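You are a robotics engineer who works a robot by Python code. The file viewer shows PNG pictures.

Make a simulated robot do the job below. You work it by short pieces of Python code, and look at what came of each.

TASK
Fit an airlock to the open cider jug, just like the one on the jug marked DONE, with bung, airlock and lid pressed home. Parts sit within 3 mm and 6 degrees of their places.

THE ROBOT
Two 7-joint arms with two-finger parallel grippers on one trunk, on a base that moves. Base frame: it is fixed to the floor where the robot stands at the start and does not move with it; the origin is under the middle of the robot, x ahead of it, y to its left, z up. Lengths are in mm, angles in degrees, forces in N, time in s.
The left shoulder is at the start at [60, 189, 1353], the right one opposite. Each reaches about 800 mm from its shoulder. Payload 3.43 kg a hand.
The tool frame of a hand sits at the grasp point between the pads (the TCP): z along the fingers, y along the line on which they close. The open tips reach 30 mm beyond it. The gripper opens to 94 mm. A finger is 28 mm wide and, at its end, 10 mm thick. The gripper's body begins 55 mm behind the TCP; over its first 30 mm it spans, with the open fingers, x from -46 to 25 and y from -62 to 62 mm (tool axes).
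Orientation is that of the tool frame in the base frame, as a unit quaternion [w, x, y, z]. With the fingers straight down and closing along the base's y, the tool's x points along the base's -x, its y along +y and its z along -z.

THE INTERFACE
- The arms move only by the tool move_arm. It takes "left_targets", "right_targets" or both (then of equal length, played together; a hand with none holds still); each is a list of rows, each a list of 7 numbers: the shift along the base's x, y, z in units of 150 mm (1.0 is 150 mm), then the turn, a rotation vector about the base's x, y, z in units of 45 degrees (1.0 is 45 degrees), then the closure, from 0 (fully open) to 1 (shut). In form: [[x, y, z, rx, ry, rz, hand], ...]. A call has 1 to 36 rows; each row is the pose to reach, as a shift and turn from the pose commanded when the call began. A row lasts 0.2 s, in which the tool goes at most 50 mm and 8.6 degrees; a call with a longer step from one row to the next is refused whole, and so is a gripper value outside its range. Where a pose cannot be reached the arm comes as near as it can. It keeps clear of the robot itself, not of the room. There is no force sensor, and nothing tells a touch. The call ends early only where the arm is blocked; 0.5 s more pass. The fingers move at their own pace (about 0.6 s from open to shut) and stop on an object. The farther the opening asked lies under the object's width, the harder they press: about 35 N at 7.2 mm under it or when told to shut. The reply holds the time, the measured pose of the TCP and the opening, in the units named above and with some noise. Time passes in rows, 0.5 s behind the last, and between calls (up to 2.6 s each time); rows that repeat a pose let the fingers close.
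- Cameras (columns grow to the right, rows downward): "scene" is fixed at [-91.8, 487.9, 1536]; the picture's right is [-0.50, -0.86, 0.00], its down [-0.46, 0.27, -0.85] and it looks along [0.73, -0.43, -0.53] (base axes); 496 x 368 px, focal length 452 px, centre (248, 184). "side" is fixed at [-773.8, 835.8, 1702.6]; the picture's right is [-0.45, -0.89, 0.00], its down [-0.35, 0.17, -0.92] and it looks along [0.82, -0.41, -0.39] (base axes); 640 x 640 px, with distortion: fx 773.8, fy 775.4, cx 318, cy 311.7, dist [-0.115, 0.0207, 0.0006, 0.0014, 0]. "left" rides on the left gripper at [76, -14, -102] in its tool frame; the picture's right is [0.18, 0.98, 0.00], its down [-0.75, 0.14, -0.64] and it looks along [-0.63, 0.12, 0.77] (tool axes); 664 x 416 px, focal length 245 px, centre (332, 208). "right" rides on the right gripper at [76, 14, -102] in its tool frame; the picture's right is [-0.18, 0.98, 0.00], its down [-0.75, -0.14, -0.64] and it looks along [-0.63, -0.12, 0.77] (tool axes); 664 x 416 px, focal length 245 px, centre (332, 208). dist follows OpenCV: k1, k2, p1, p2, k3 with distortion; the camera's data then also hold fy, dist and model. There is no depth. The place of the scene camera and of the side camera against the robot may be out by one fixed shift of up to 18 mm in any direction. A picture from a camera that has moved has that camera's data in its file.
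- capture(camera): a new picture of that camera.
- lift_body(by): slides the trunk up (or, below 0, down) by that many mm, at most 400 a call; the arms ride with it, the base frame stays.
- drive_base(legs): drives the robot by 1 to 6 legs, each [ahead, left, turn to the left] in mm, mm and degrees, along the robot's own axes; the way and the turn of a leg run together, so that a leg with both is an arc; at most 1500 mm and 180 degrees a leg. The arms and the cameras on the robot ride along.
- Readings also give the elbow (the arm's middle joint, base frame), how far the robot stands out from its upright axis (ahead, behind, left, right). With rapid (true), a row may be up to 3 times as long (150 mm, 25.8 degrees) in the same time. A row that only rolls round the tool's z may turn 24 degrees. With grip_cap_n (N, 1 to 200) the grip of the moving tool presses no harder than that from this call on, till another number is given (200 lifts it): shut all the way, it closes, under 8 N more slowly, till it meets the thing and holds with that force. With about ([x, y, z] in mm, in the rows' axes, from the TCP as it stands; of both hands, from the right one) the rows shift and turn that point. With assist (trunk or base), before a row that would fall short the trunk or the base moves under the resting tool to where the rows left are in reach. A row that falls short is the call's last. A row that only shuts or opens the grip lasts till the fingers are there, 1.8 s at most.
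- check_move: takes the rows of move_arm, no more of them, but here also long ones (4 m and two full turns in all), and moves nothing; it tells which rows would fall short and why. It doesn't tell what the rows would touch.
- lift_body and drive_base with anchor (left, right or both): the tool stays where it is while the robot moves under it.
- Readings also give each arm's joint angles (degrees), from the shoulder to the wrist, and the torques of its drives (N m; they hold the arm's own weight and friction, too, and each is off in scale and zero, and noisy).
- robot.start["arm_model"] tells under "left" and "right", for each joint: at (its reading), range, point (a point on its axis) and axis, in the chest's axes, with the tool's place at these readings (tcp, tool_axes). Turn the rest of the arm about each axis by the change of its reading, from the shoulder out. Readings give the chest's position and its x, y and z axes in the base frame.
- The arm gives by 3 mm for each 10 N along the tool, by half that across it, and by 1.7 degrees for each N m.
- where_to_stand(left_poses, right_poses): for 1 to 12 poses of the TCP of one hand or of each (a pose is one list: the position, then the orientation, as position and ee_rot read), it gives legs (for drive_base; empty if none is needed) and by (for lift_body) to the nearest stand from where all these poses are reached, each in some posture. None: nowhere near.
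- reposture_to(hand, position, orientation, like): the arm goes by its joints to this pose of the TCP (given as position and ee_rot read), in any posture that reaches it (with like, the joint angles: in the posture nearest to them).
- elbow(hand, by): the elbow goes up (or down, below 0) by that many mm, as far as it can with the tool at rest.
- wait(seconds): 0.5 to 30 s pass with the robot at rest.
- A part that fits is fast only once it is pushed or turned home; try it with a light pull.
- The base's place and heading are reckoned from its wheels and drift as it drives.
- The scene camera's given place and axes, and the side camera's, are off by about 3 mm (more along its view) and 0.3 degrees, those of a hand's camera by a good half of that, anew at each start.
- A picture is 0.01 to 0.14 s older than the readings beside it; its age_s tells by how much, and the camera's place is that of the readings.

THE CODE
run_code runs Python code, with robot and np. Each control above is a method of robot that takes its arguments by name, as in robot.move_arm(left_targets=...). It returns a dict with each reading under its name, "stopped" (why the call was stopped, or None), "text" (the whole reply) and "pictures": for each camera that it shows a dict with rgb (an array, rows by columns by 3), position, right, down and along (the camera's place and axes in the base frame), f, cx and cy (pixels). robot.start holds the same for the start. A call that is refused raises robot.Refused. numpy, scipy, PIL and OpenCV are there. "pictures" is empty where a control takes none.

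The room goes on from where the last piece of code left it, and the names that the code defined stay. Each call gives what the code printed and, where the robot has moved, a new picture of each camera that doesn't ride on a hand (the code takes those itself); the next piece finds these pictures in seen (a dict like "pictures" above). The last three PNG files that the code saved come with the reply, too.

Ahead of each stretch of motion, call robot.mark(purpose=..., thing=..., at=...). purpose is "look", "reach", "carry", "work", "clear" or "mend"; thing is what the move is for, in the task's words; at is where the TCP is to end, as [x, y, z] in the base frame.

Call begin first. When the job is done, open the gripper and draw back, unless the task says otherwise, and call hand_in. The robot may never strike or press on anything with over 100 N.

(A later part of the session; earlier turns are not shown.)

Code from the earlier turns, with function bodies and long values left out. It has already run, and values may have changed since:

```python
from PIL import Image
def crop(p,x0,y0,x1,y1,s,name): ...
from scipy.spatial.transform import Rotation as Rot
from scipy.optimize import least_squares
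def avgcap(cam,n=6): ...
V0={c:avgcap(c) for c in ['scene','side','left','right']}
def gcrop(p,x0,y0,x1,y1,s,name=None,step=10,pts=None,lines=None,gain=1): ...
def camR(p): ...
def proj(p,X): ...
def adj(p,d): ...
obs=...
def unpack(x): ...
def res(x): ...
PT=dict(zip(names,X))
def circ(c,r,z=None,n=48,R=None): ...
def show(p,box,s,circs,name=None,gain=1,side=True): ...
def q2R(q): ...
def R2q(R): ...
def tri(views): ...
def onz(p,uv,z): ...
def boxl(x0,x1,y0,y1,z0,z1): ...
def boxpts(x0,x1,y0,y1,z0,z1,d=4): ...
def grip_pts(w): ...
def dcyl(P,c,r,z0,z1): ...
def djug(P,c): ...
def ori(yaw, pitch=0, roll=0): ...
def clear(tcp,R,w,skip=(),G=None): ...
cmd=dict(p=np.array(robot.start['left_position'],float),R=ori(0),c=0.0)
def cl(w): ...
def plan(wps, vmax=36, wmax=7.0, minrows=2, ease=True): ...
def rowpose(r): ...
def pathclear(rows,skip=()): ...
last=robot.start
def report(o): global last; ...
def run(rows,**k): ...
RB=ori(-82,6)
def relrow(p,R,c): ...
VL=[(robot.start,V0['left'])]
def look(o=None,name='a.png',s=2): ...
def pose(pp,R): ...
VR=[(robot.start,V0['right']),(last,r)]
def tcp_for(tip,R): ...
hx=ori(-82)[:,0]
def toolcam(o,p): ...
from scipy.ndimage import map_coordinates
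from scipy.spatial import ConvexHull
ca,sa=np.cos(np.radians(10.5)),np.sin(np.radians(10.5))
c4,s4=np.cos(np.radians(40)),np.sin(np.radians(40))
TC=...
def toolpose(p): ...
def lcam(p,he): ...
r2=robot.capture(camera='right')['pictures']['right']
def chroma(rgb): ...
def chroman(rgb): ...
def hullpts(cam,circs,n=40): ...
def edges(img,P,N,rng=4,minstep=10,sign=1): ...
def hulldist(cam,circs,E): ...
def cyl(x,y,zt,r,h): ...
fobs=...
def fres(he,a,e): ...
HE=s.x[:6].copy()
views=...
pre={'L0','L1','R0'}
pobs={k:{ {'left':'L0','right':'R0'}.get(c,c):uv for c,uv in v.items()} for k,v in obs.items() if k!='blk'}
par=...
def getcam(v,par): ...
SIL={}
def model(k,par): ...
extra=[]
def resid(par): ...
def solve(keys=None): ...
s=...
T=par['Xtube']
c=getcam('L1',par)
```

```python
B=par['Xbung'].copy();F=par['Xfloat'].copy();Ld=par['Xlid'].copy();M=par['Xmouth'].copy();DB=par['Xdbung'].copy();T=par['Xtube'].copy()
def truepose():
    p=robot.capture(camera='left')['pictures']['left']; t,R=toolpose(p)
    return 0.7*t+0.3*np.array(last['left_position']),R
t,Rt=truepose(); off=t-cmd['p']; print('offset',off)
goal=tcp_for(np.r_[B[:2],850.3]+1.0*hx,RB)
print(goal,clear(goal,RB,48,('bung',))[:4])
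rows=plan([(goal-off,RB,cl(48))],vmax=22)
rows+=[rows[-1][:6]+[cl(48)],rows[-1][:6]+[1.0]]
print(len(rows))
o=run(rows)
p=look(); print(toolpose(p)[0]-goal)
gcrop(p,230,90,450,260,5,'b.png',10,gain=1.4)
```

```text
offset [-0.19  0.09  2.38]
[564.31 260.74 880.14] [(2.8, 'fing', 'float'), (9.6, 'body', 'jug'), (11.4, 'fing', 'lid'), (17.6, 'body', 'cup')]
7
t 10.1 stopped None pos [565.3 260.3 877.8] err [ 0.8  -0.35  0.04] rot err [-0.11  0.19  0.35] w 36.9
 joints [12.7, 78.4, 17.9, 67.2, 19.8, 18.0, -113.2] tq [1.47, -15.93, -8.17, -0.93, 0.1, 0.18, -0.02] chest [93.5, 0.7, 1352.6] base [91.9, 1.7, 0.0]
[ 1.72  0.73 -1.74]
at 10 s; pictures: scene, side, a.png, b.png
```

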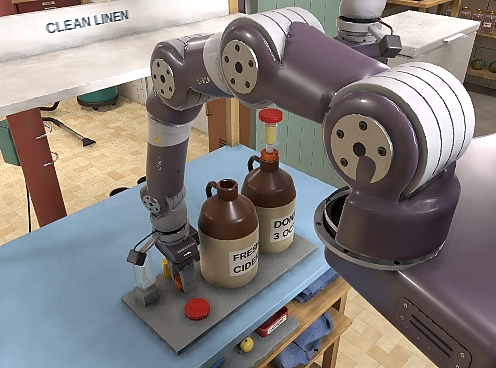

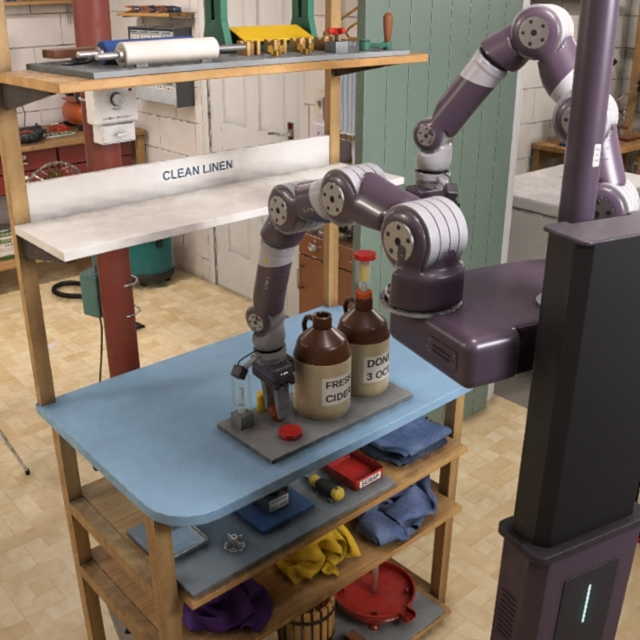

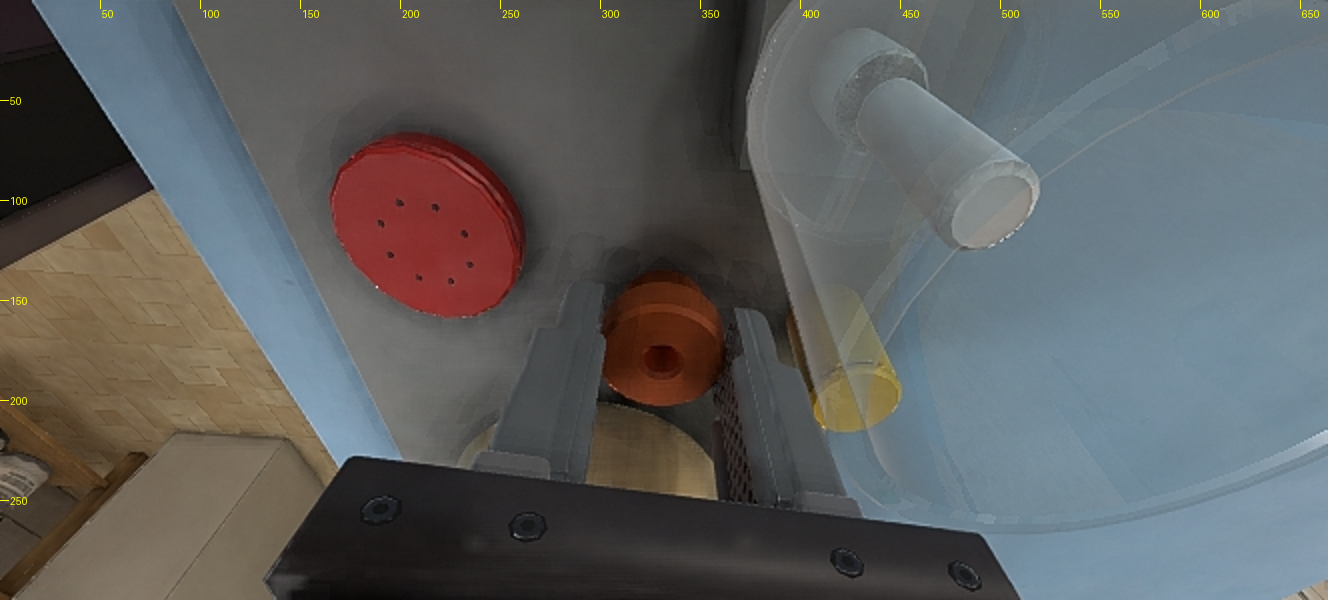

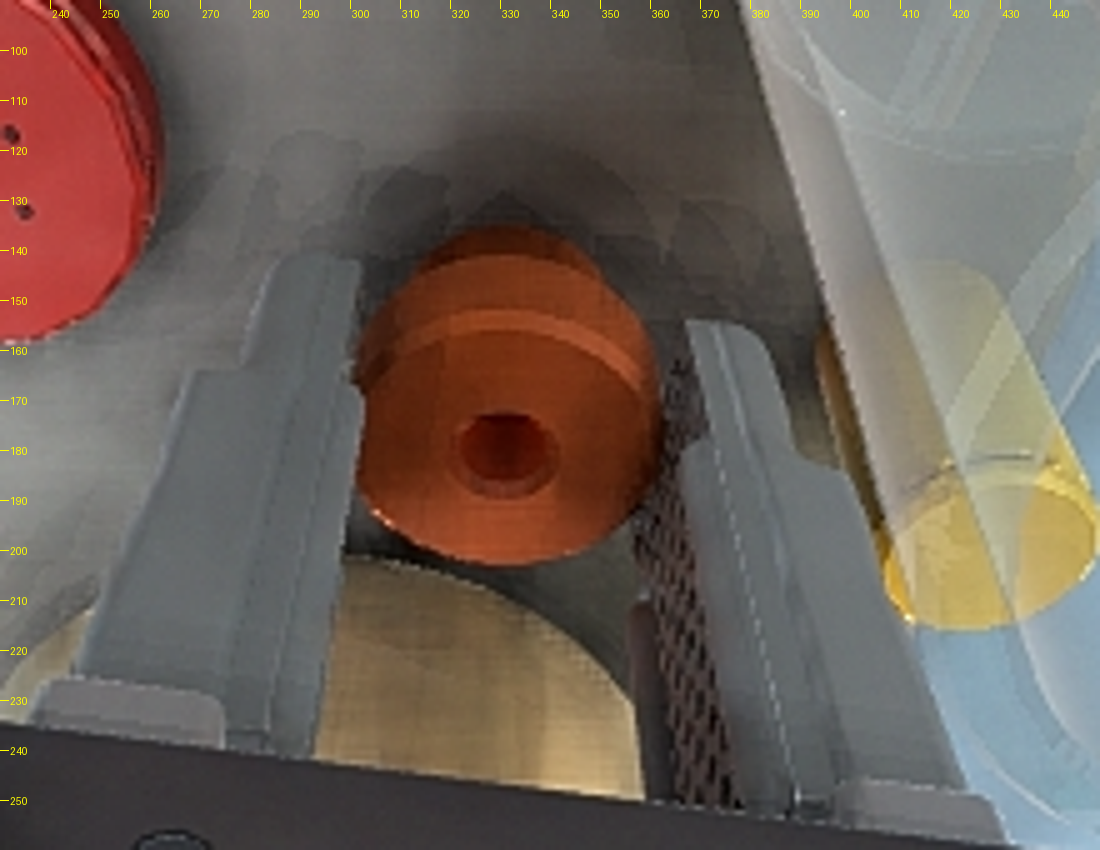

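```python
views['L4']=p; par['nL4']=np.zeros(6)
pobs['tube']['L4']=(497.3,103.5); pobs['lid']['L4']=(213.6,121.7)
s=solve()
for k in('lid',):
    c=getcam('L4',par); Pp,N=hullpts(c,model(k,par),32); SIL[k,'L4']=edges(chroma(p['rgb']),Pp,N,2.5)
s=solve()
for k in ['he','nL4','nL3','Xbung','Xlid','Xtube','Xfloat','Xmouth','d_lid']: print(k,par[k])
c4_=getcam('L4',par)
b=onz(c4_,(331,180.8),par['Xbung'][2]); print(b)
cs=[circ(b,17,860),circ(b,18.6,858.5),circ(b,18.6,847),circ(b,13,831),circ(b,6.3,860,16)]
show(c4_,(290,125,375,212),9,cs,'a.png',gain=1.6)
T=par['Xtube']
cs=[circ(T,4.7,T[2],24),circ(T,21,880),circ(T,21,944,200),circ(T,19,944,200),circ(T,7.5,860,24),circ(T,7.5,880,24)]
gcrop(p,360,0,664,280,4,'b.png',20,gain=1.3,pts=np.vstack([proj(c4_,q) for q in cs]))
```

```text
he [ 0.08  0.34  1.08 -0.    0.18 -0.18]
nL4 [-0.6  -0.82 -0.04 -0.02  0.02  0.  ]
nL3 [ 0.67  0.27  0.19  0.   -0.03  0.02]
Xbung [565.36 257.05 859.95]
Xlid [495.61 261.04 842.49]
Xtube [577.46 334.73 919.68]
Xfloat [617.82 272.07 873.22]
Xmouth [ 568.17  149.31 1054.75]
d_lid [24.67  9.65]
[566.48 256.74 859.95]
at 10 s; pictures: a.png, b.png
```

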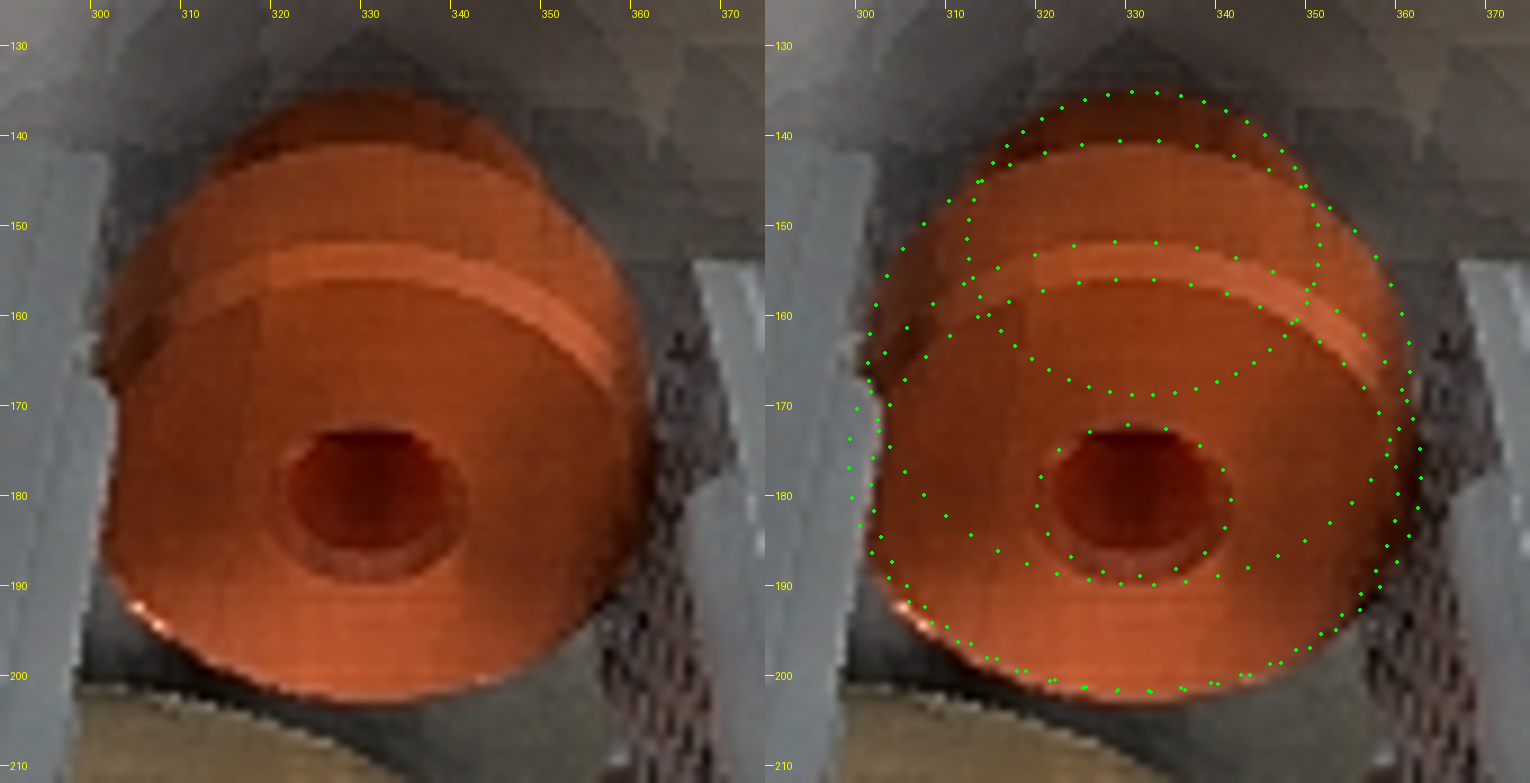

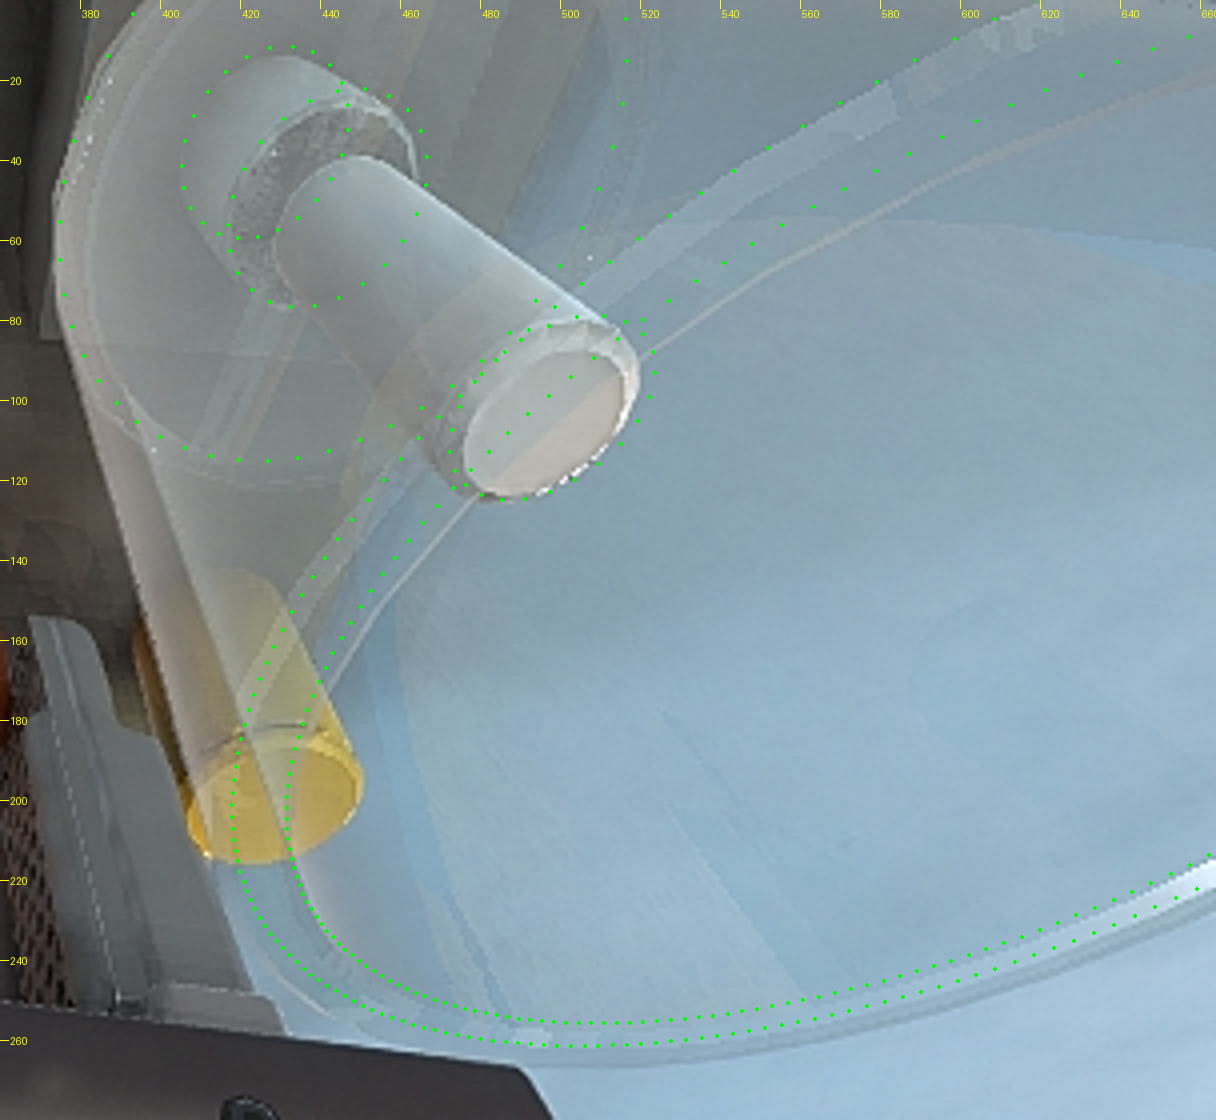

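```python
def toolframe(c,he=None):
    # tool pose that belongs to an adjusted left camera c
    q=adj(TC,par['he'] if he is None else he); R=camR(c).T@camR(q); return c['position']-R@q['position'],R
t4,R4=toolframe(c4_)
b_top=R4.T@(np.r_[b[:2]+0.3*(-hx[:2]),860]-t4); b_ax=R4.T@np.array([0,0,1.]); print(b_top,b_ax,t4)
B=np.r_[b[:2],860];M=par['Xmouth'].copy()
def tcp_place(pt,R,loc): return np.array(pt,float)-R@loc
b_bot=b_top-29*b_ax
p0=cmd['p'].copy()
H=tcp_place(M+[0,0,48],RB,b_bot); print(H)
rows=plan([(p0+[0,1,90],RB,1),(np.r_[p0[:2]+[0,-8],1090],RB,1),(np.r_[(p0[:2]+H[:2])/2,1148],RB,1),(H,RB,1)],vmax=36)
print(len(rows))
for r_ in rows:
    pp,RR=rowpose(r_); bb=pp+RR@b_bot; print(pp.round(),clear(pp,RR,37,('bung',))[0],djug(circ(bb,14),M).min().round())
```

```text
[-2.34  0.54 18.72] [-0.11 -0.   -0.99] [565.41 260.62 878.37]
[ 566.98  153.45 1150.12]
12
[564. 261. 889.] (9.6, 'body', 'jug') 32.0
[564. 261. 917.] (12.8, 'body', 'jug') 33.0
[564. 262. 950.] (23.0, 'body', 'jug') 33.0
[564. 261. 983.] (33.3, 'fing', 'jug') 33.0
[ 564.  260. 1017.] (37.0, 'fing', 'jug') 31.0
[ 564.  258. 1049.] (45.3, 'fing', 'jug') 38.0
[ 564.  254. 1082.] (56.7, 'fing', 'jug') 50.0
[ 565.  244. 1114.] (57.3, 'fing', 'jug') 51.0
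[ 565.  224. 1140.] (64.9, 'fing', 'jug') 51.0
[ 566.  193. 1149.] (65.4, 'fing', 'jug') 46.0
[ 567.  165. 1150.] (63.7, 'fing', 'jug') 47.0
[ 567.  153. 1150.] (62.9, 'fing', 'jug') 47.0
at 10 s; pictures: none, as the robot has not moved
```

```python
robot.mark(purpose='carry',thing='bung',at=[567,153,1088])
o=run(rows+[rows[-1]])
p=look(); c=lcam(p,par['he']); print(toolpose(p)[0]-cmd['p'])
t,R=toolframe(c)
cs=[circ(M,20.3),circ(M,14.3),circ(t+R@b_bot,13),circ(t+R@b_top,17),circ(t+R@b_top,6.3,n=16)]
show(c,(285,70,380,215),7,cs,'b.png',gain=1.4)
r=robot.capture(camera='right')['pictures']['right']; gcrop(r,400,100,600,260,5,'c.png',20)
```

```text
t 13.1 stopped None pos [ 565.9  152.4 1150.3] err [-1.08 -1.05  0.18] rot err [-0.11  0.19  0.35] w 36.9
 joints [-2.1, 33.8, 15.8, 96.6, 11.0, 33.3, -88.7] tq [1.5, -12.95, -8.99, -2.27, 0.15, 0.03, -0.07] chest [93.1, 0.3, 1352.6] base [91.9, 1.7, 0.0]
[-1.3   0.74  1.19]
at 13 s; pictures: scene, side, a.png, b.png, c.png
```

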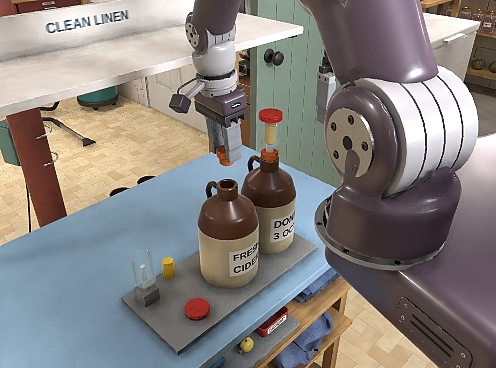

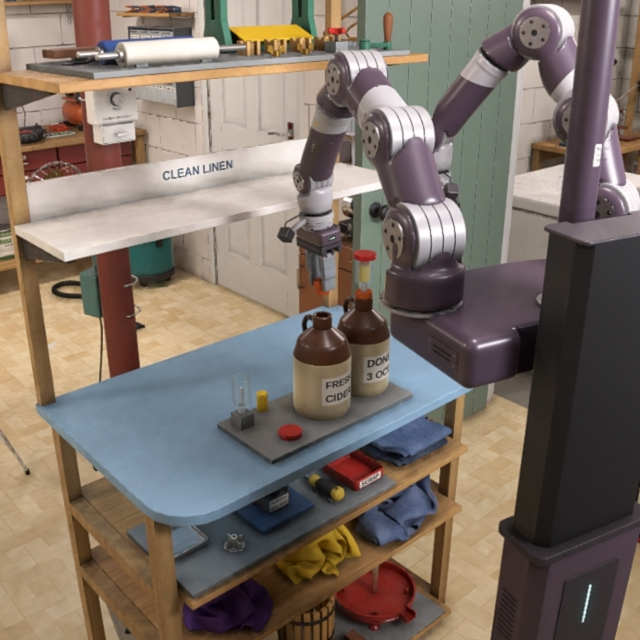

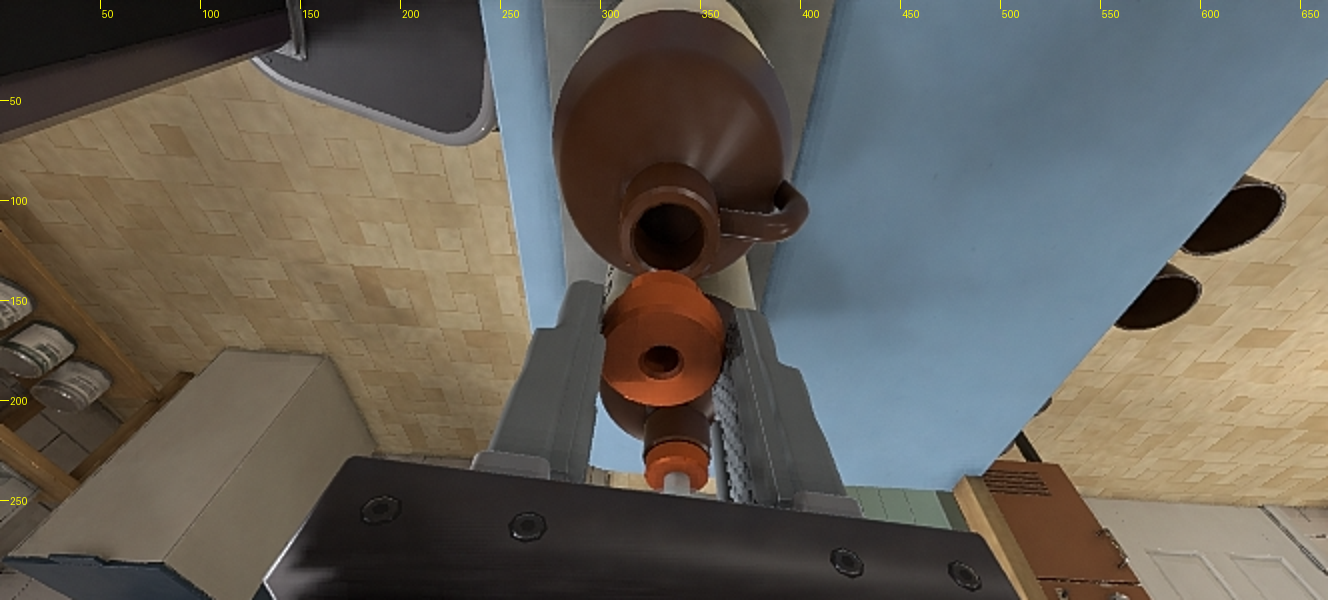

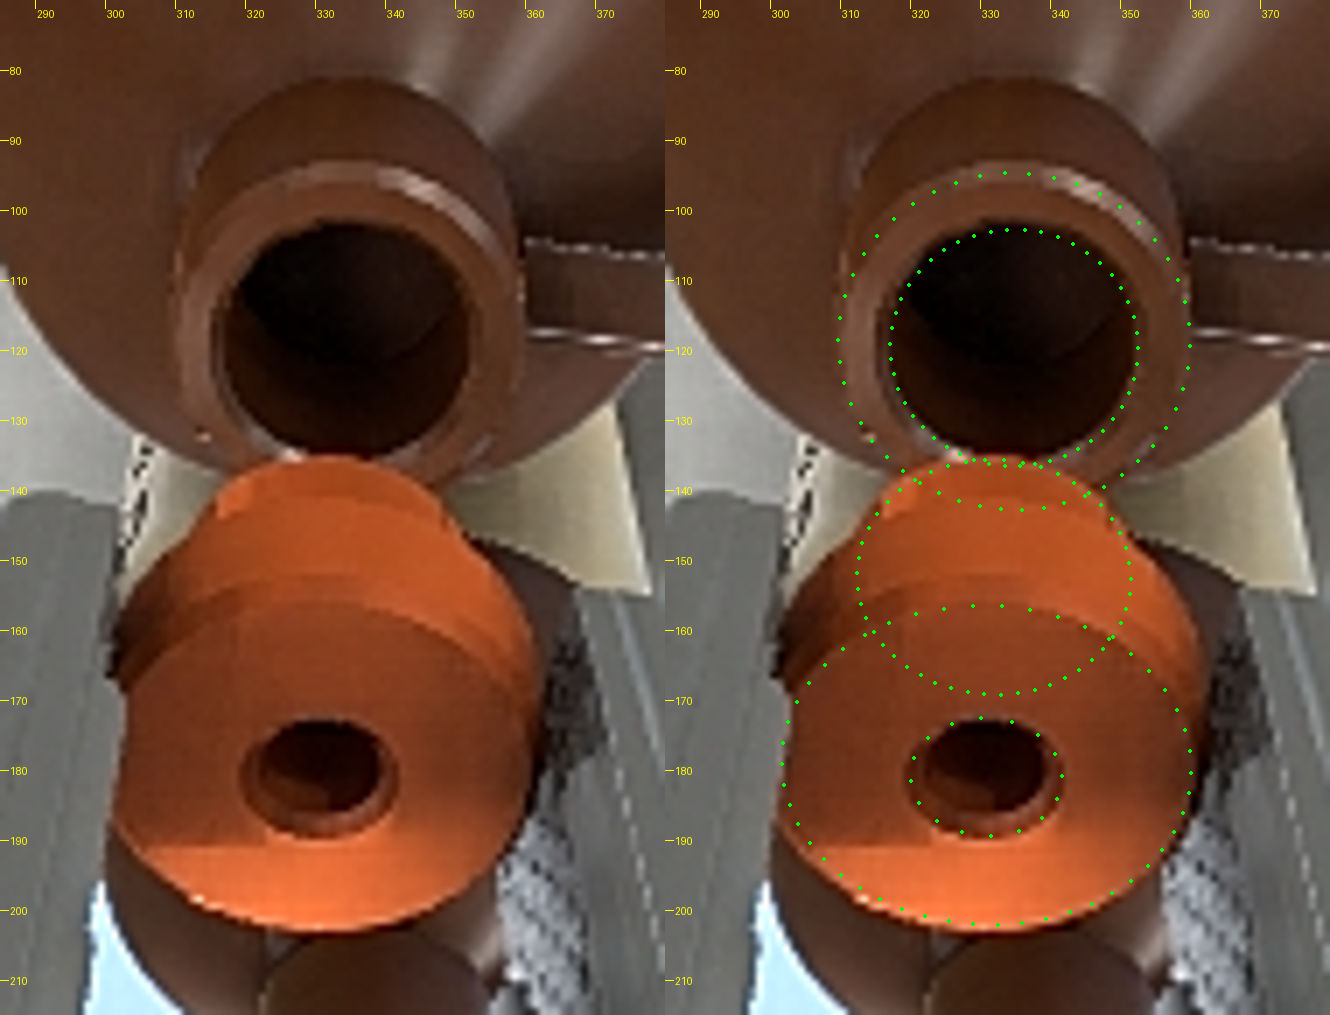

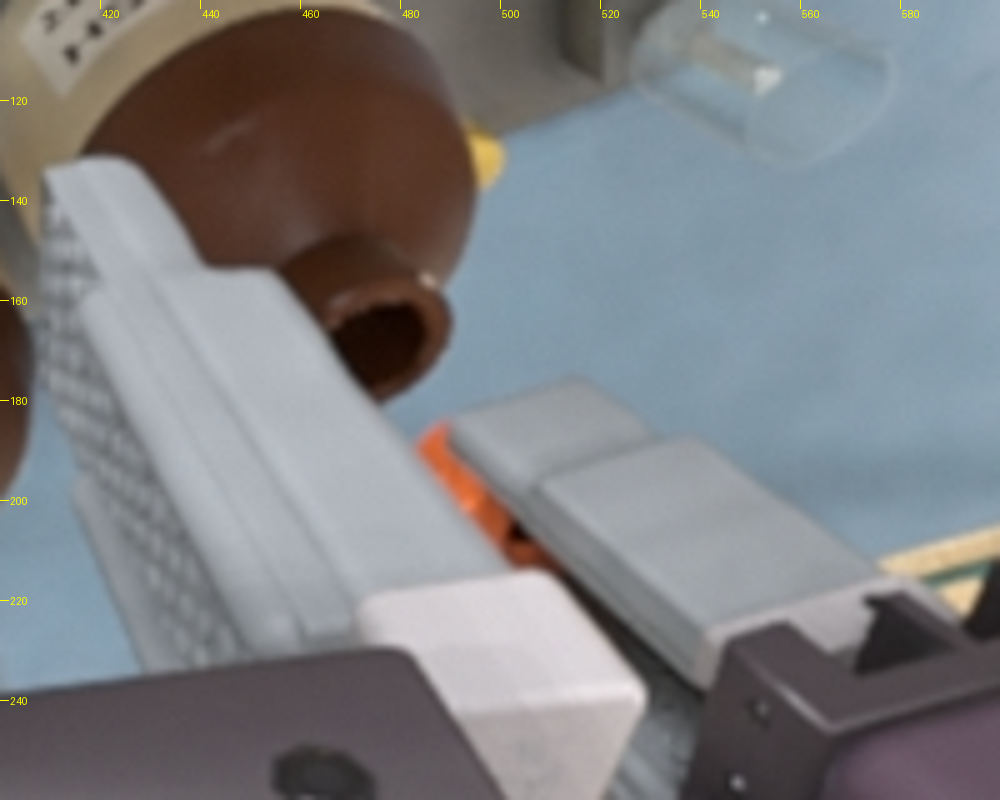

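```python
def gray(rgb): return rgb.astype(float).mean(-1)
def backz(c,uv,z):
    uv=np.atleast_2d(uv); d=np.c_[(uv[:,0]-c['cx'])/c['f'],(uv[:,1]-c['cy'])/c['f'],np.ones(len(uv))]@camR(c)
    return c['position']+d*((z-c['position'][2])/d[:,2])[:,None]
def fitcirc(c,uv,z,r0=None):
    X=backz(c,uv,z)[:,:2]
    s=least_squares(lambda x: np.hypot(*(X-x[:2]).T)-(x[2] if r0 is None else r0),np.r_[X.mean(0),15],loss='soft_l1',f_scale=.3); return s.x,np.std(s.fun)
k=lambda x,y:(285+x/7,70+y/7)
inner=[k(211,340),k(222,290),k(250,250),k(290,227),k(335,219),k(390,225),k(437,253),k(470,298),k(481,345),k(468,400),k(435,442),k(222,395),k(255,440)]
outer=[k(172,335),k(190,255),k(240,193),k(340,163),k(430,180),k(495,240),k(524,330)]
print(fitcirc(c,inner,M[2]),fitcirc(c,outer,M[2]-1.5),M)
bb=t+R@b_bot; print('bung bottom',bb,'axis',R@b_ax)
views['L5']=p; par['nL5']=np.zeros(6)
m5=fitcirc(c,inner,M[2])[0]; pobs['mouth']['L5']=tuple(proj(c,np.r_[m5[:2],M[2]])[0])
s=solve(); print(par['Xmouth'],par['nL5'],par['he'])
c5=getcam('L5',par); t5,R5=toolframe(c5); print(t5,cmd['p'],t5+R5@b_bot)
gcrop(p,300,190,380,255,10,'a.png',10,gain=1.3,pts=proj(c5,np.vstack([circ(par['Xdbung'],17),circ(par['Xdbung']-[0,0,13],18.6)])))
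cs_=getcam('scene',par); cd_=getcam('side',par)
sc=dict(cs_,rgb=seen['scene']['rgb']); sd=dict(cd_,rgb=seen['side']['rgb'])
cc=[circ(t5+R5@b_bot,13,n=16),circ(t5+R5@(b_top-13*b_ax),18.6,n=24),circ(par['Xmouth'],20.3,n=24)]
show(sc,(205,135,250,200),12,cc,'b.png'); show(sd,(300,265,345,330),12,cc,'c.png')
```

```text
(array([567.68, 149.29,  15.55]), np.float64(0.12974811652858478)) (array([567.72, 149.84,  20.35]), np.float64(0.13213491674624617)) [ 568.17  149.31 1054.75]
bung bottom [ 566.68  149.99 1103.95] axis [0. 0. 1.]
[ 567.83  149.36 1054.9 ] [ 0.09  0.    0.01 -0.   -0.    0.  ] [ 0.11  0.34  1.06 -0.01  0.18 -0.17]
[ 565.77  154.2  1151.33] [ 566.98  153.45 1150.12] [ 566.78  149.99 1103.96]
at 13 s; pictures: a.png, b.png, c.png
```

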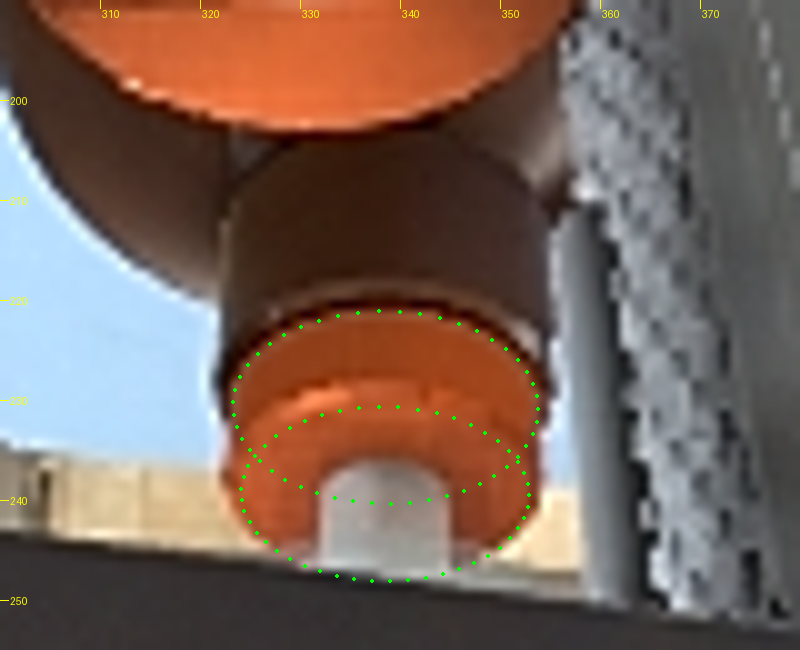

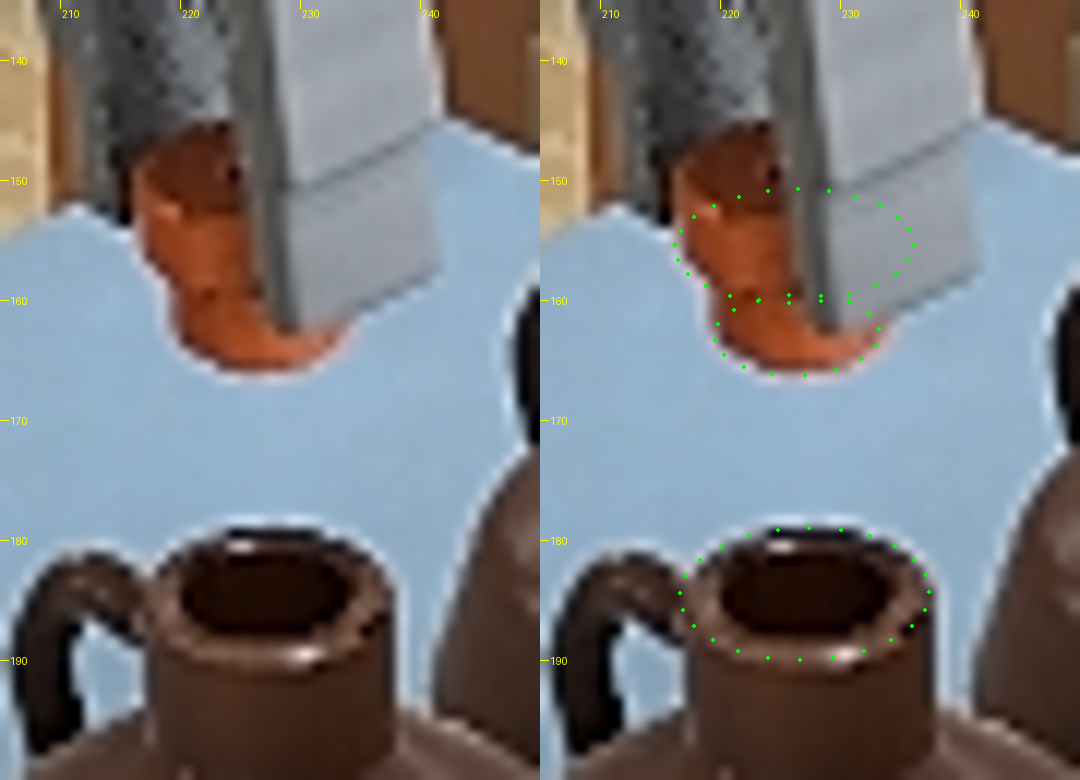

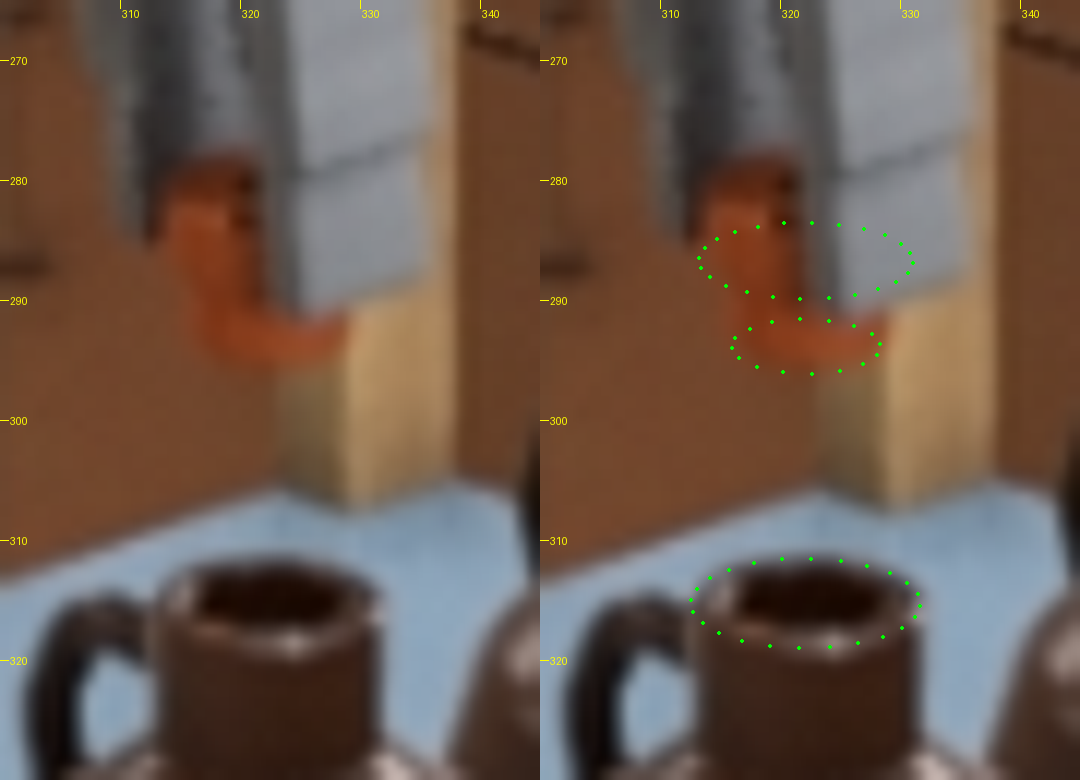

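```python
M=par['Xmouth'].copy()
def line(dp,zs,c=1.0):
    # rows straight down; the sideways shift dp is made in the first two rows
    return [[dp[0]*min(1,(i+1)/2)/150,dp[1]*min(1,(i+1)/2)/150,(z-cmd['p'][2])/150,0,0,0,c] for i,z in enumerate(zs)]
def fz(o,ref=None):
    # vertical load guess from the joint torques: lever of each pitch joint
    return np.array(o['left_joint torques'][1:4])
zh=1086.1
robot.mark(purpose='work',thing='bung',at=[567.5,153.2,zh])
o=run(line((0.5,-0.3),[zh+56,zh+38,zh+26,zh+20,zh+16,zh+12,zh+8,zh+4,zh,zh-3,zh-6,zh-6]))
p=look(name=None); c=lcam(p,par['he']); print(toolpose(p)[0],toolpose(p)[0]-cmd['p'])
t,R=toolframe(c)
cs=[circ(M,20.3),circ(t+R@b_top,17),circ(t+R@b_top,6.3,n=16)]
show(c,(285,100,380,215),7,cs,'a.png',gain=1.4)
def fixedviews(cc,name='b.png',z=0):
    sc=dict(getcam('scene',par),rgb=robot.capture(camera='scene')['pictures']['scene']['rgb']); sd=dict(getcam('side',par),rgb=robot.capture(camera='side')['pictures']['side']['rgb'])
    a=gcrop(sc,200,110-z,295,205,8,None,10,pts=np.vstack([proj(sc,q) for q in cc]) if cc else None); b_=gcrop(sd,295,240-z,390,335,8,None,10,pts=np.vstack([proj(sd,q) for q in cc]) if cc else None)
    im=Image.new('RGB',(a.width*2,a.height)); im.paste(a,(0,0)); im.paste(b_,(a.width,0)); im.save(name); return sc,sd
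_=fixedviews([])
```

```text
t 15.5 stopped None pos [ 567.   150.2 1087.1] err [-0.48 -2.95  7.  ] rot err [ 0.24 -0.11  0.37] w 36.9
 joints [-2.2, 41.8, 19.2, 92.5, 13.3, 25.9, -91.4] tq [1.96, -9.11, -5.61, -0.35, -0.2, -0.39, 0.02] chest [90.7, -0.7, 1352.6] base [91.9, 1.7, 0.0]
[ 567.72  153.03 1087.89] [ 0.25 -0.12  7.79]
at 16 s; pictures: scene, side, a.png, b.png
```

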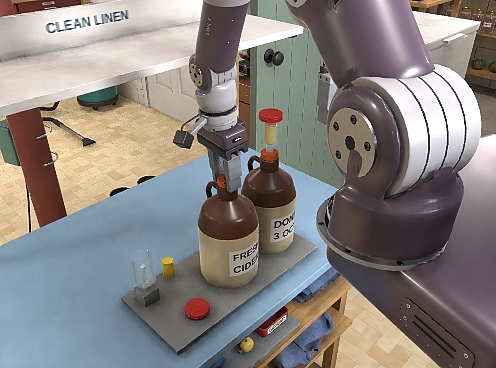

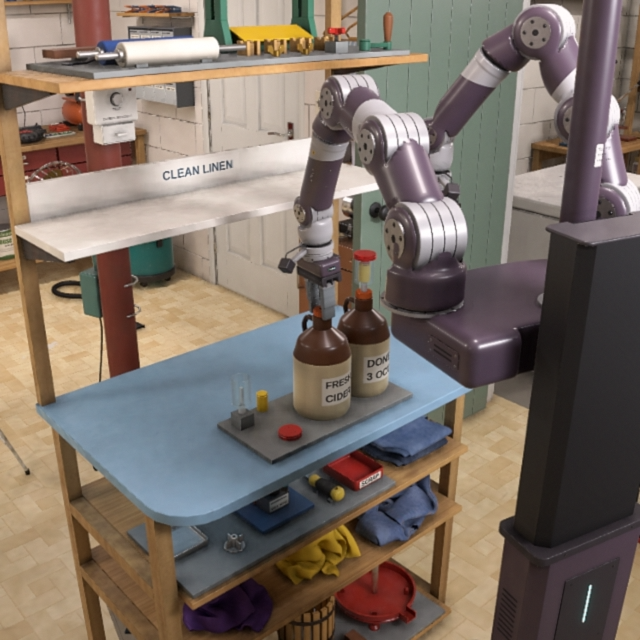

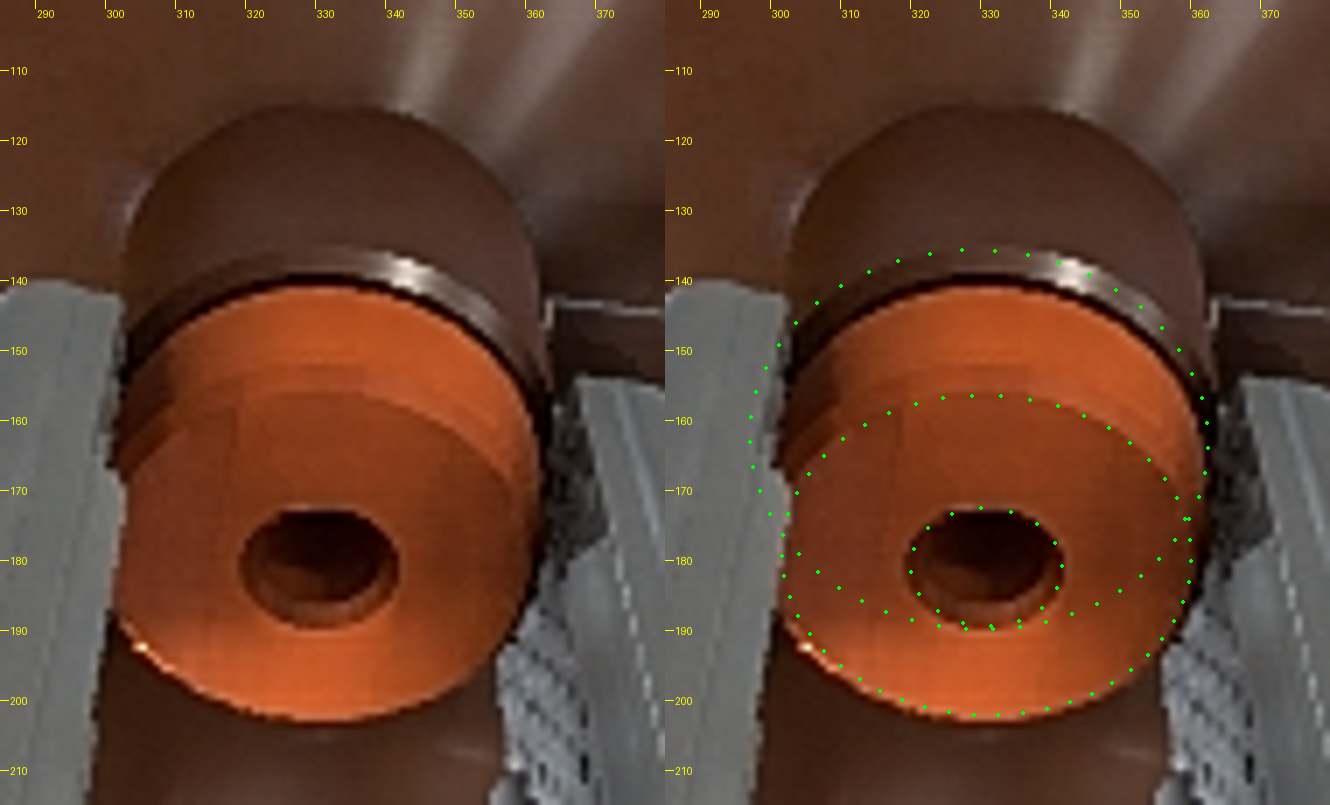

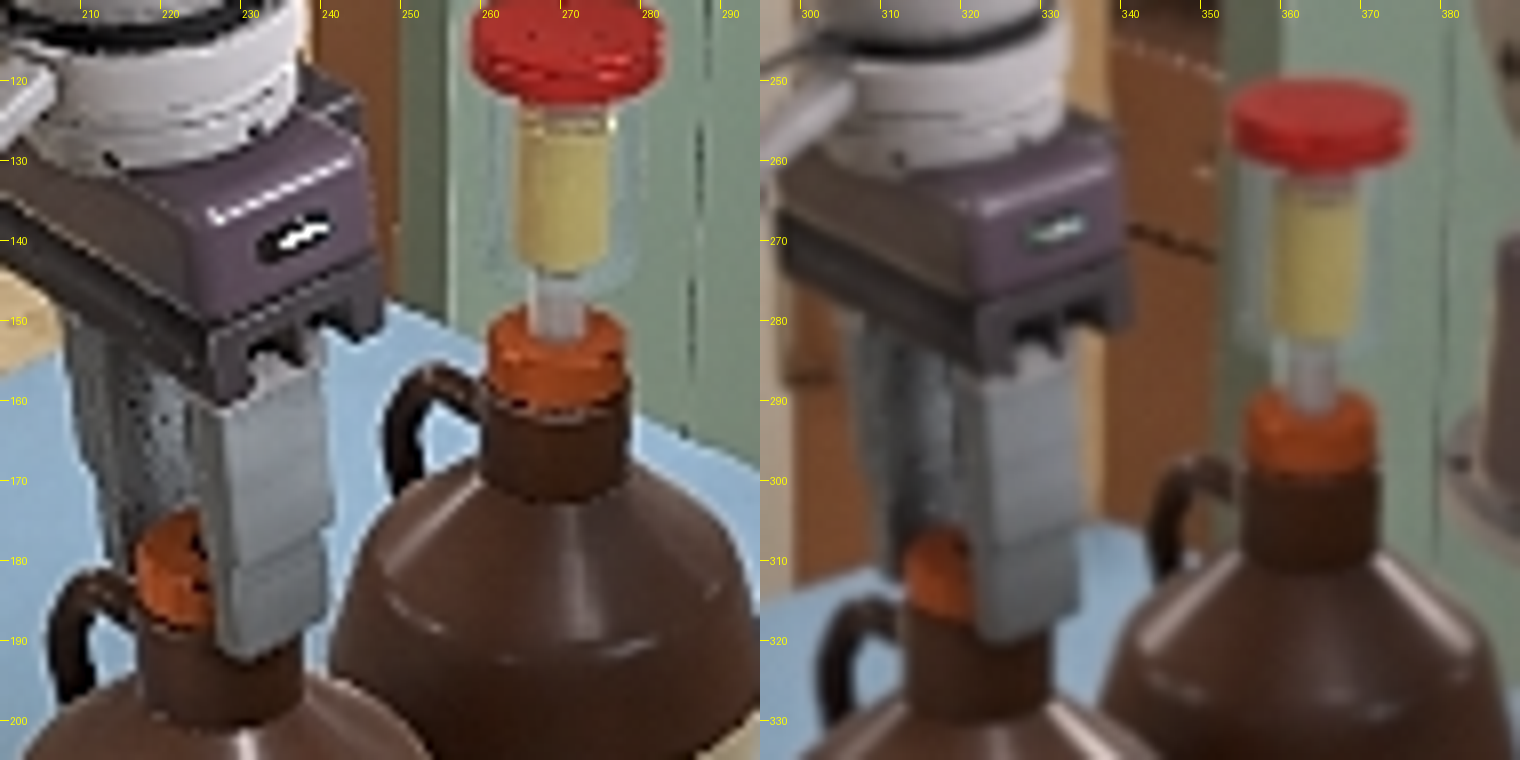

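```python
o=run(line((0,0),[zh-9,zh-12,zh-13,zh-13]))
p=look(name=None); c=lcam(p,par['he']); print(toolpose(p)[0],toolpose(p)[0]-cmd['p'])
t,R=toolframe(c)
cs=[circ(M,20.3),circ(t+R@b_top,17),circ(t+R@b_top,6.3,n=16)]
show(c,(285,100,380,215),7,cs,'a.png',gain=1.4)
_=fixedviews([])
```

```text
t 16.4 stopped None pos [ 566.9  150.1 1087. ] err [-0.58 -3.05 13.9 ] rot err [ 0.32 -0.19  0.37] w 36.5
 joints [-2.2, 42.0, 19.2, 92.2, 13.1, 25.9, -91.1] tq [0.98, -3.6, -1.33, 1.41, -0.11, -0.61, -0.02] chest [88.7, 0.3, 1352.8] base [91.9, 1.8, 0.0]
[ 567.66  152.94 1087.84] [ 0.19 -0.21 14.74]
at 16 s; pictures: scene, side, a.png, b.png
```

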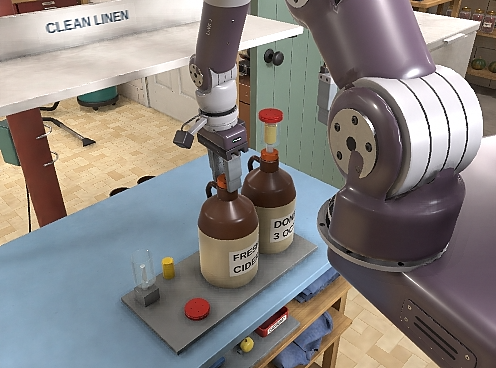

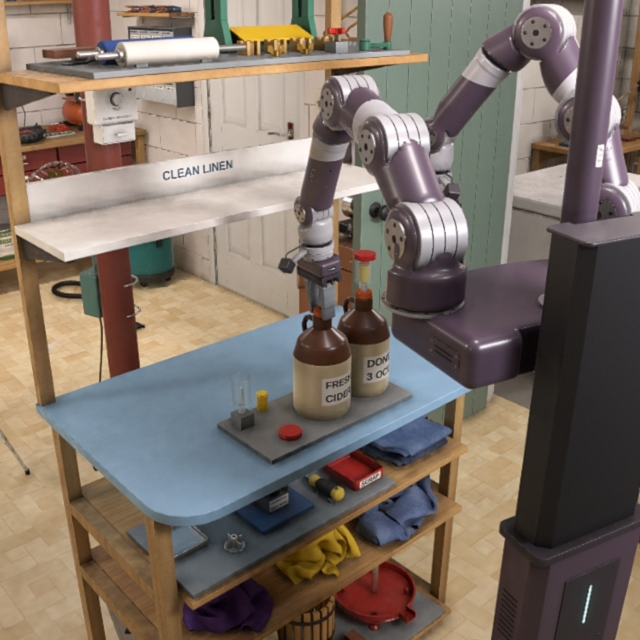

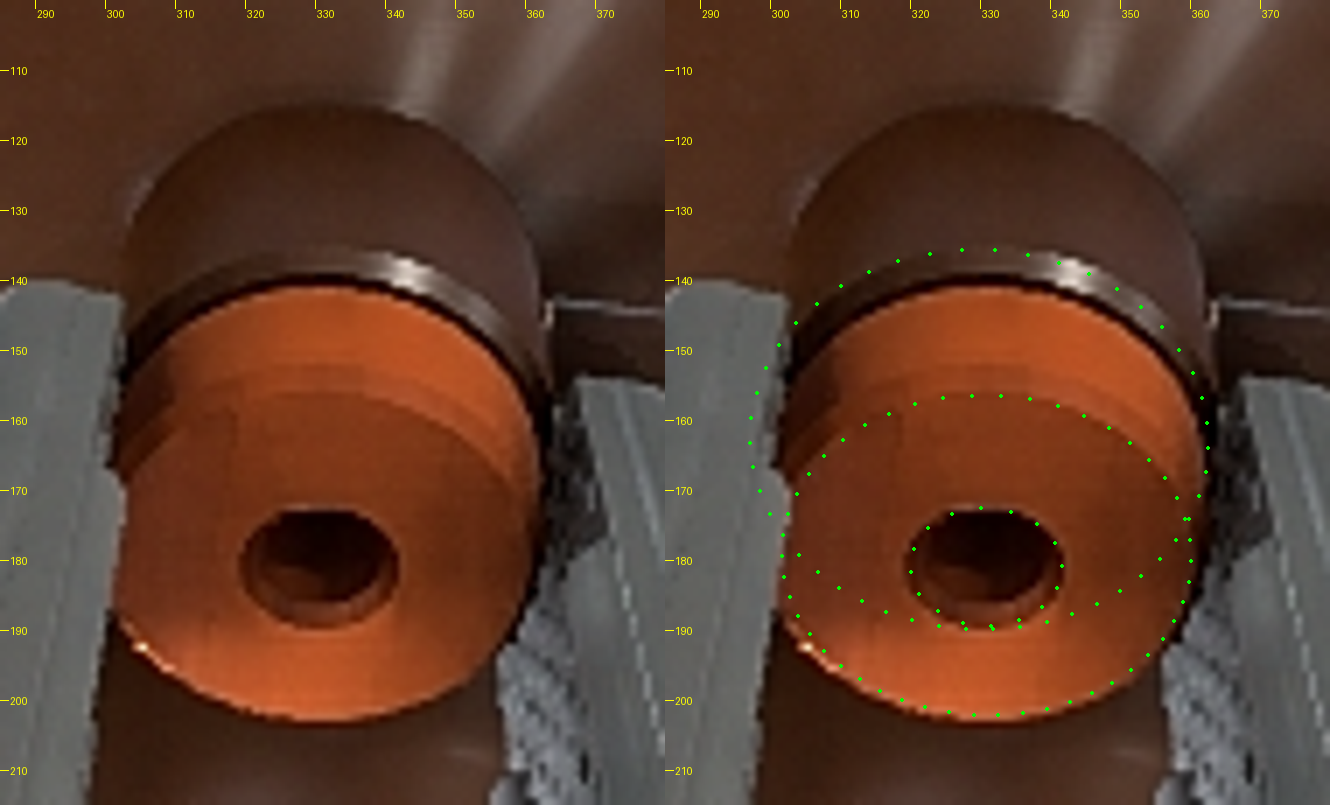

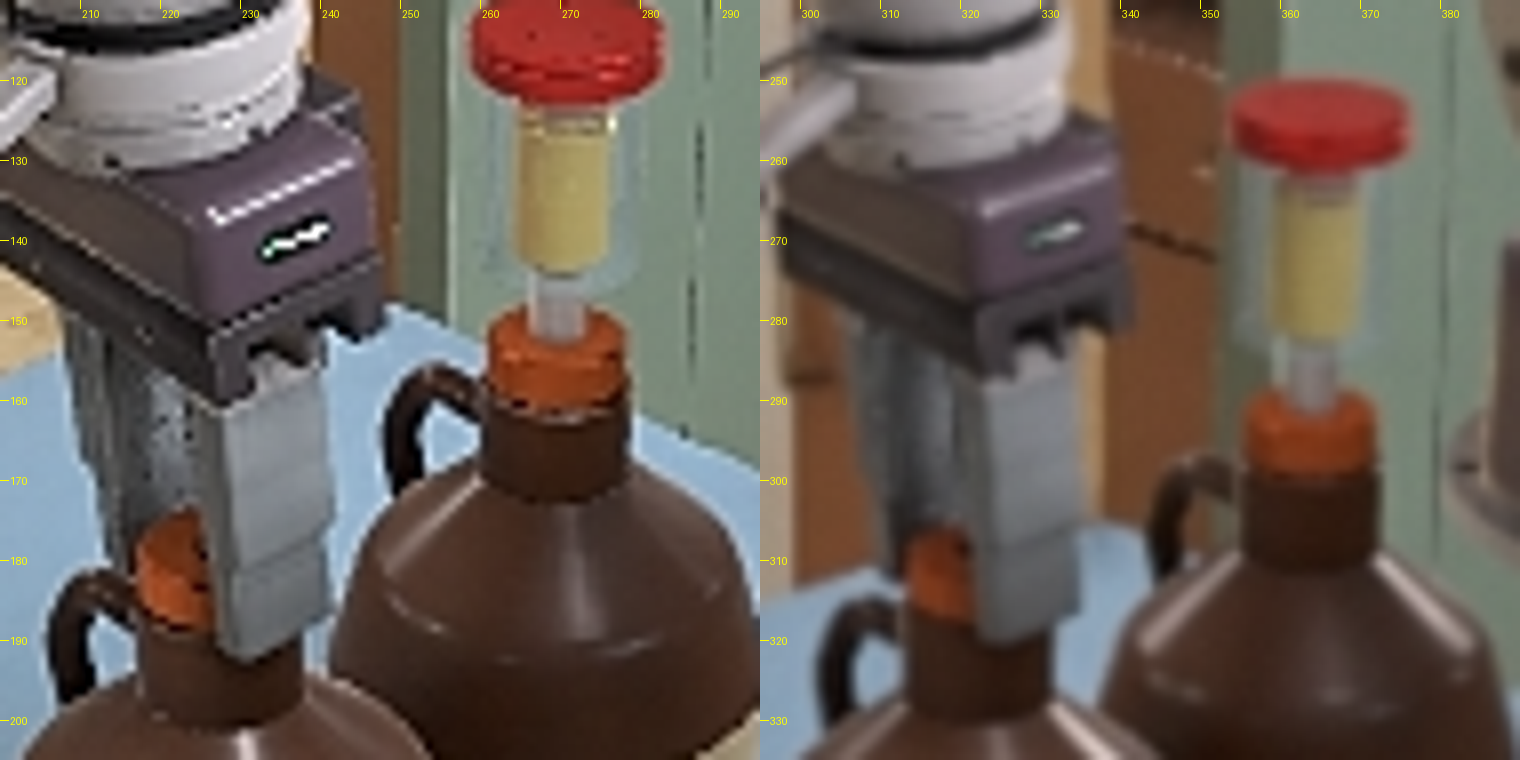

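```python
pb=p
o=run(line((0,0),[zh-6,zh+1,zh+5,zh+6.5,zh+6.5]))
p=look(name=None); c=lcam(p,par['he']); print(toolpose(p)[0],toolpose(p)[0]-cmd['p'])
def pair(p1,p2,box,s,name,gain=1.4):
    a=gcrop(p1,*box,s,None,10,gain=gain); b_=gcrop(p2,*box,s,None,10,gain=gain)
    im=Image.new('RGB',(a.width*2,a.height)); im.paste(a,(0,0)); im.paste(b_,(a.width,0)); im.save(name)
pair(pb,p,(285,100,380,215),7,'a.png')
_=fixedviews([])
```

```text
t 18.2 stopped None pos [ 567.3  152.3 1093.3] err [-0.18 -0.85  0.7 ] rot err [0.07 0.04 0.36] w 37.0
 joints [-2.2, 40.6, 19.2, 93.2, 13.1, 26.4, -91.2] tq [2.63, -13.54, -9.09, -1.97, -0.05, -0.05, -0.03] chest [92.1, -0.6, 1352.6] base [91.9, 1.7, 0.0]
[ 567.65  152.81 1094.24] [ 0.18 -0.34  1.64]
at 18 s; pictures: scene, side, a.png, b.png
```

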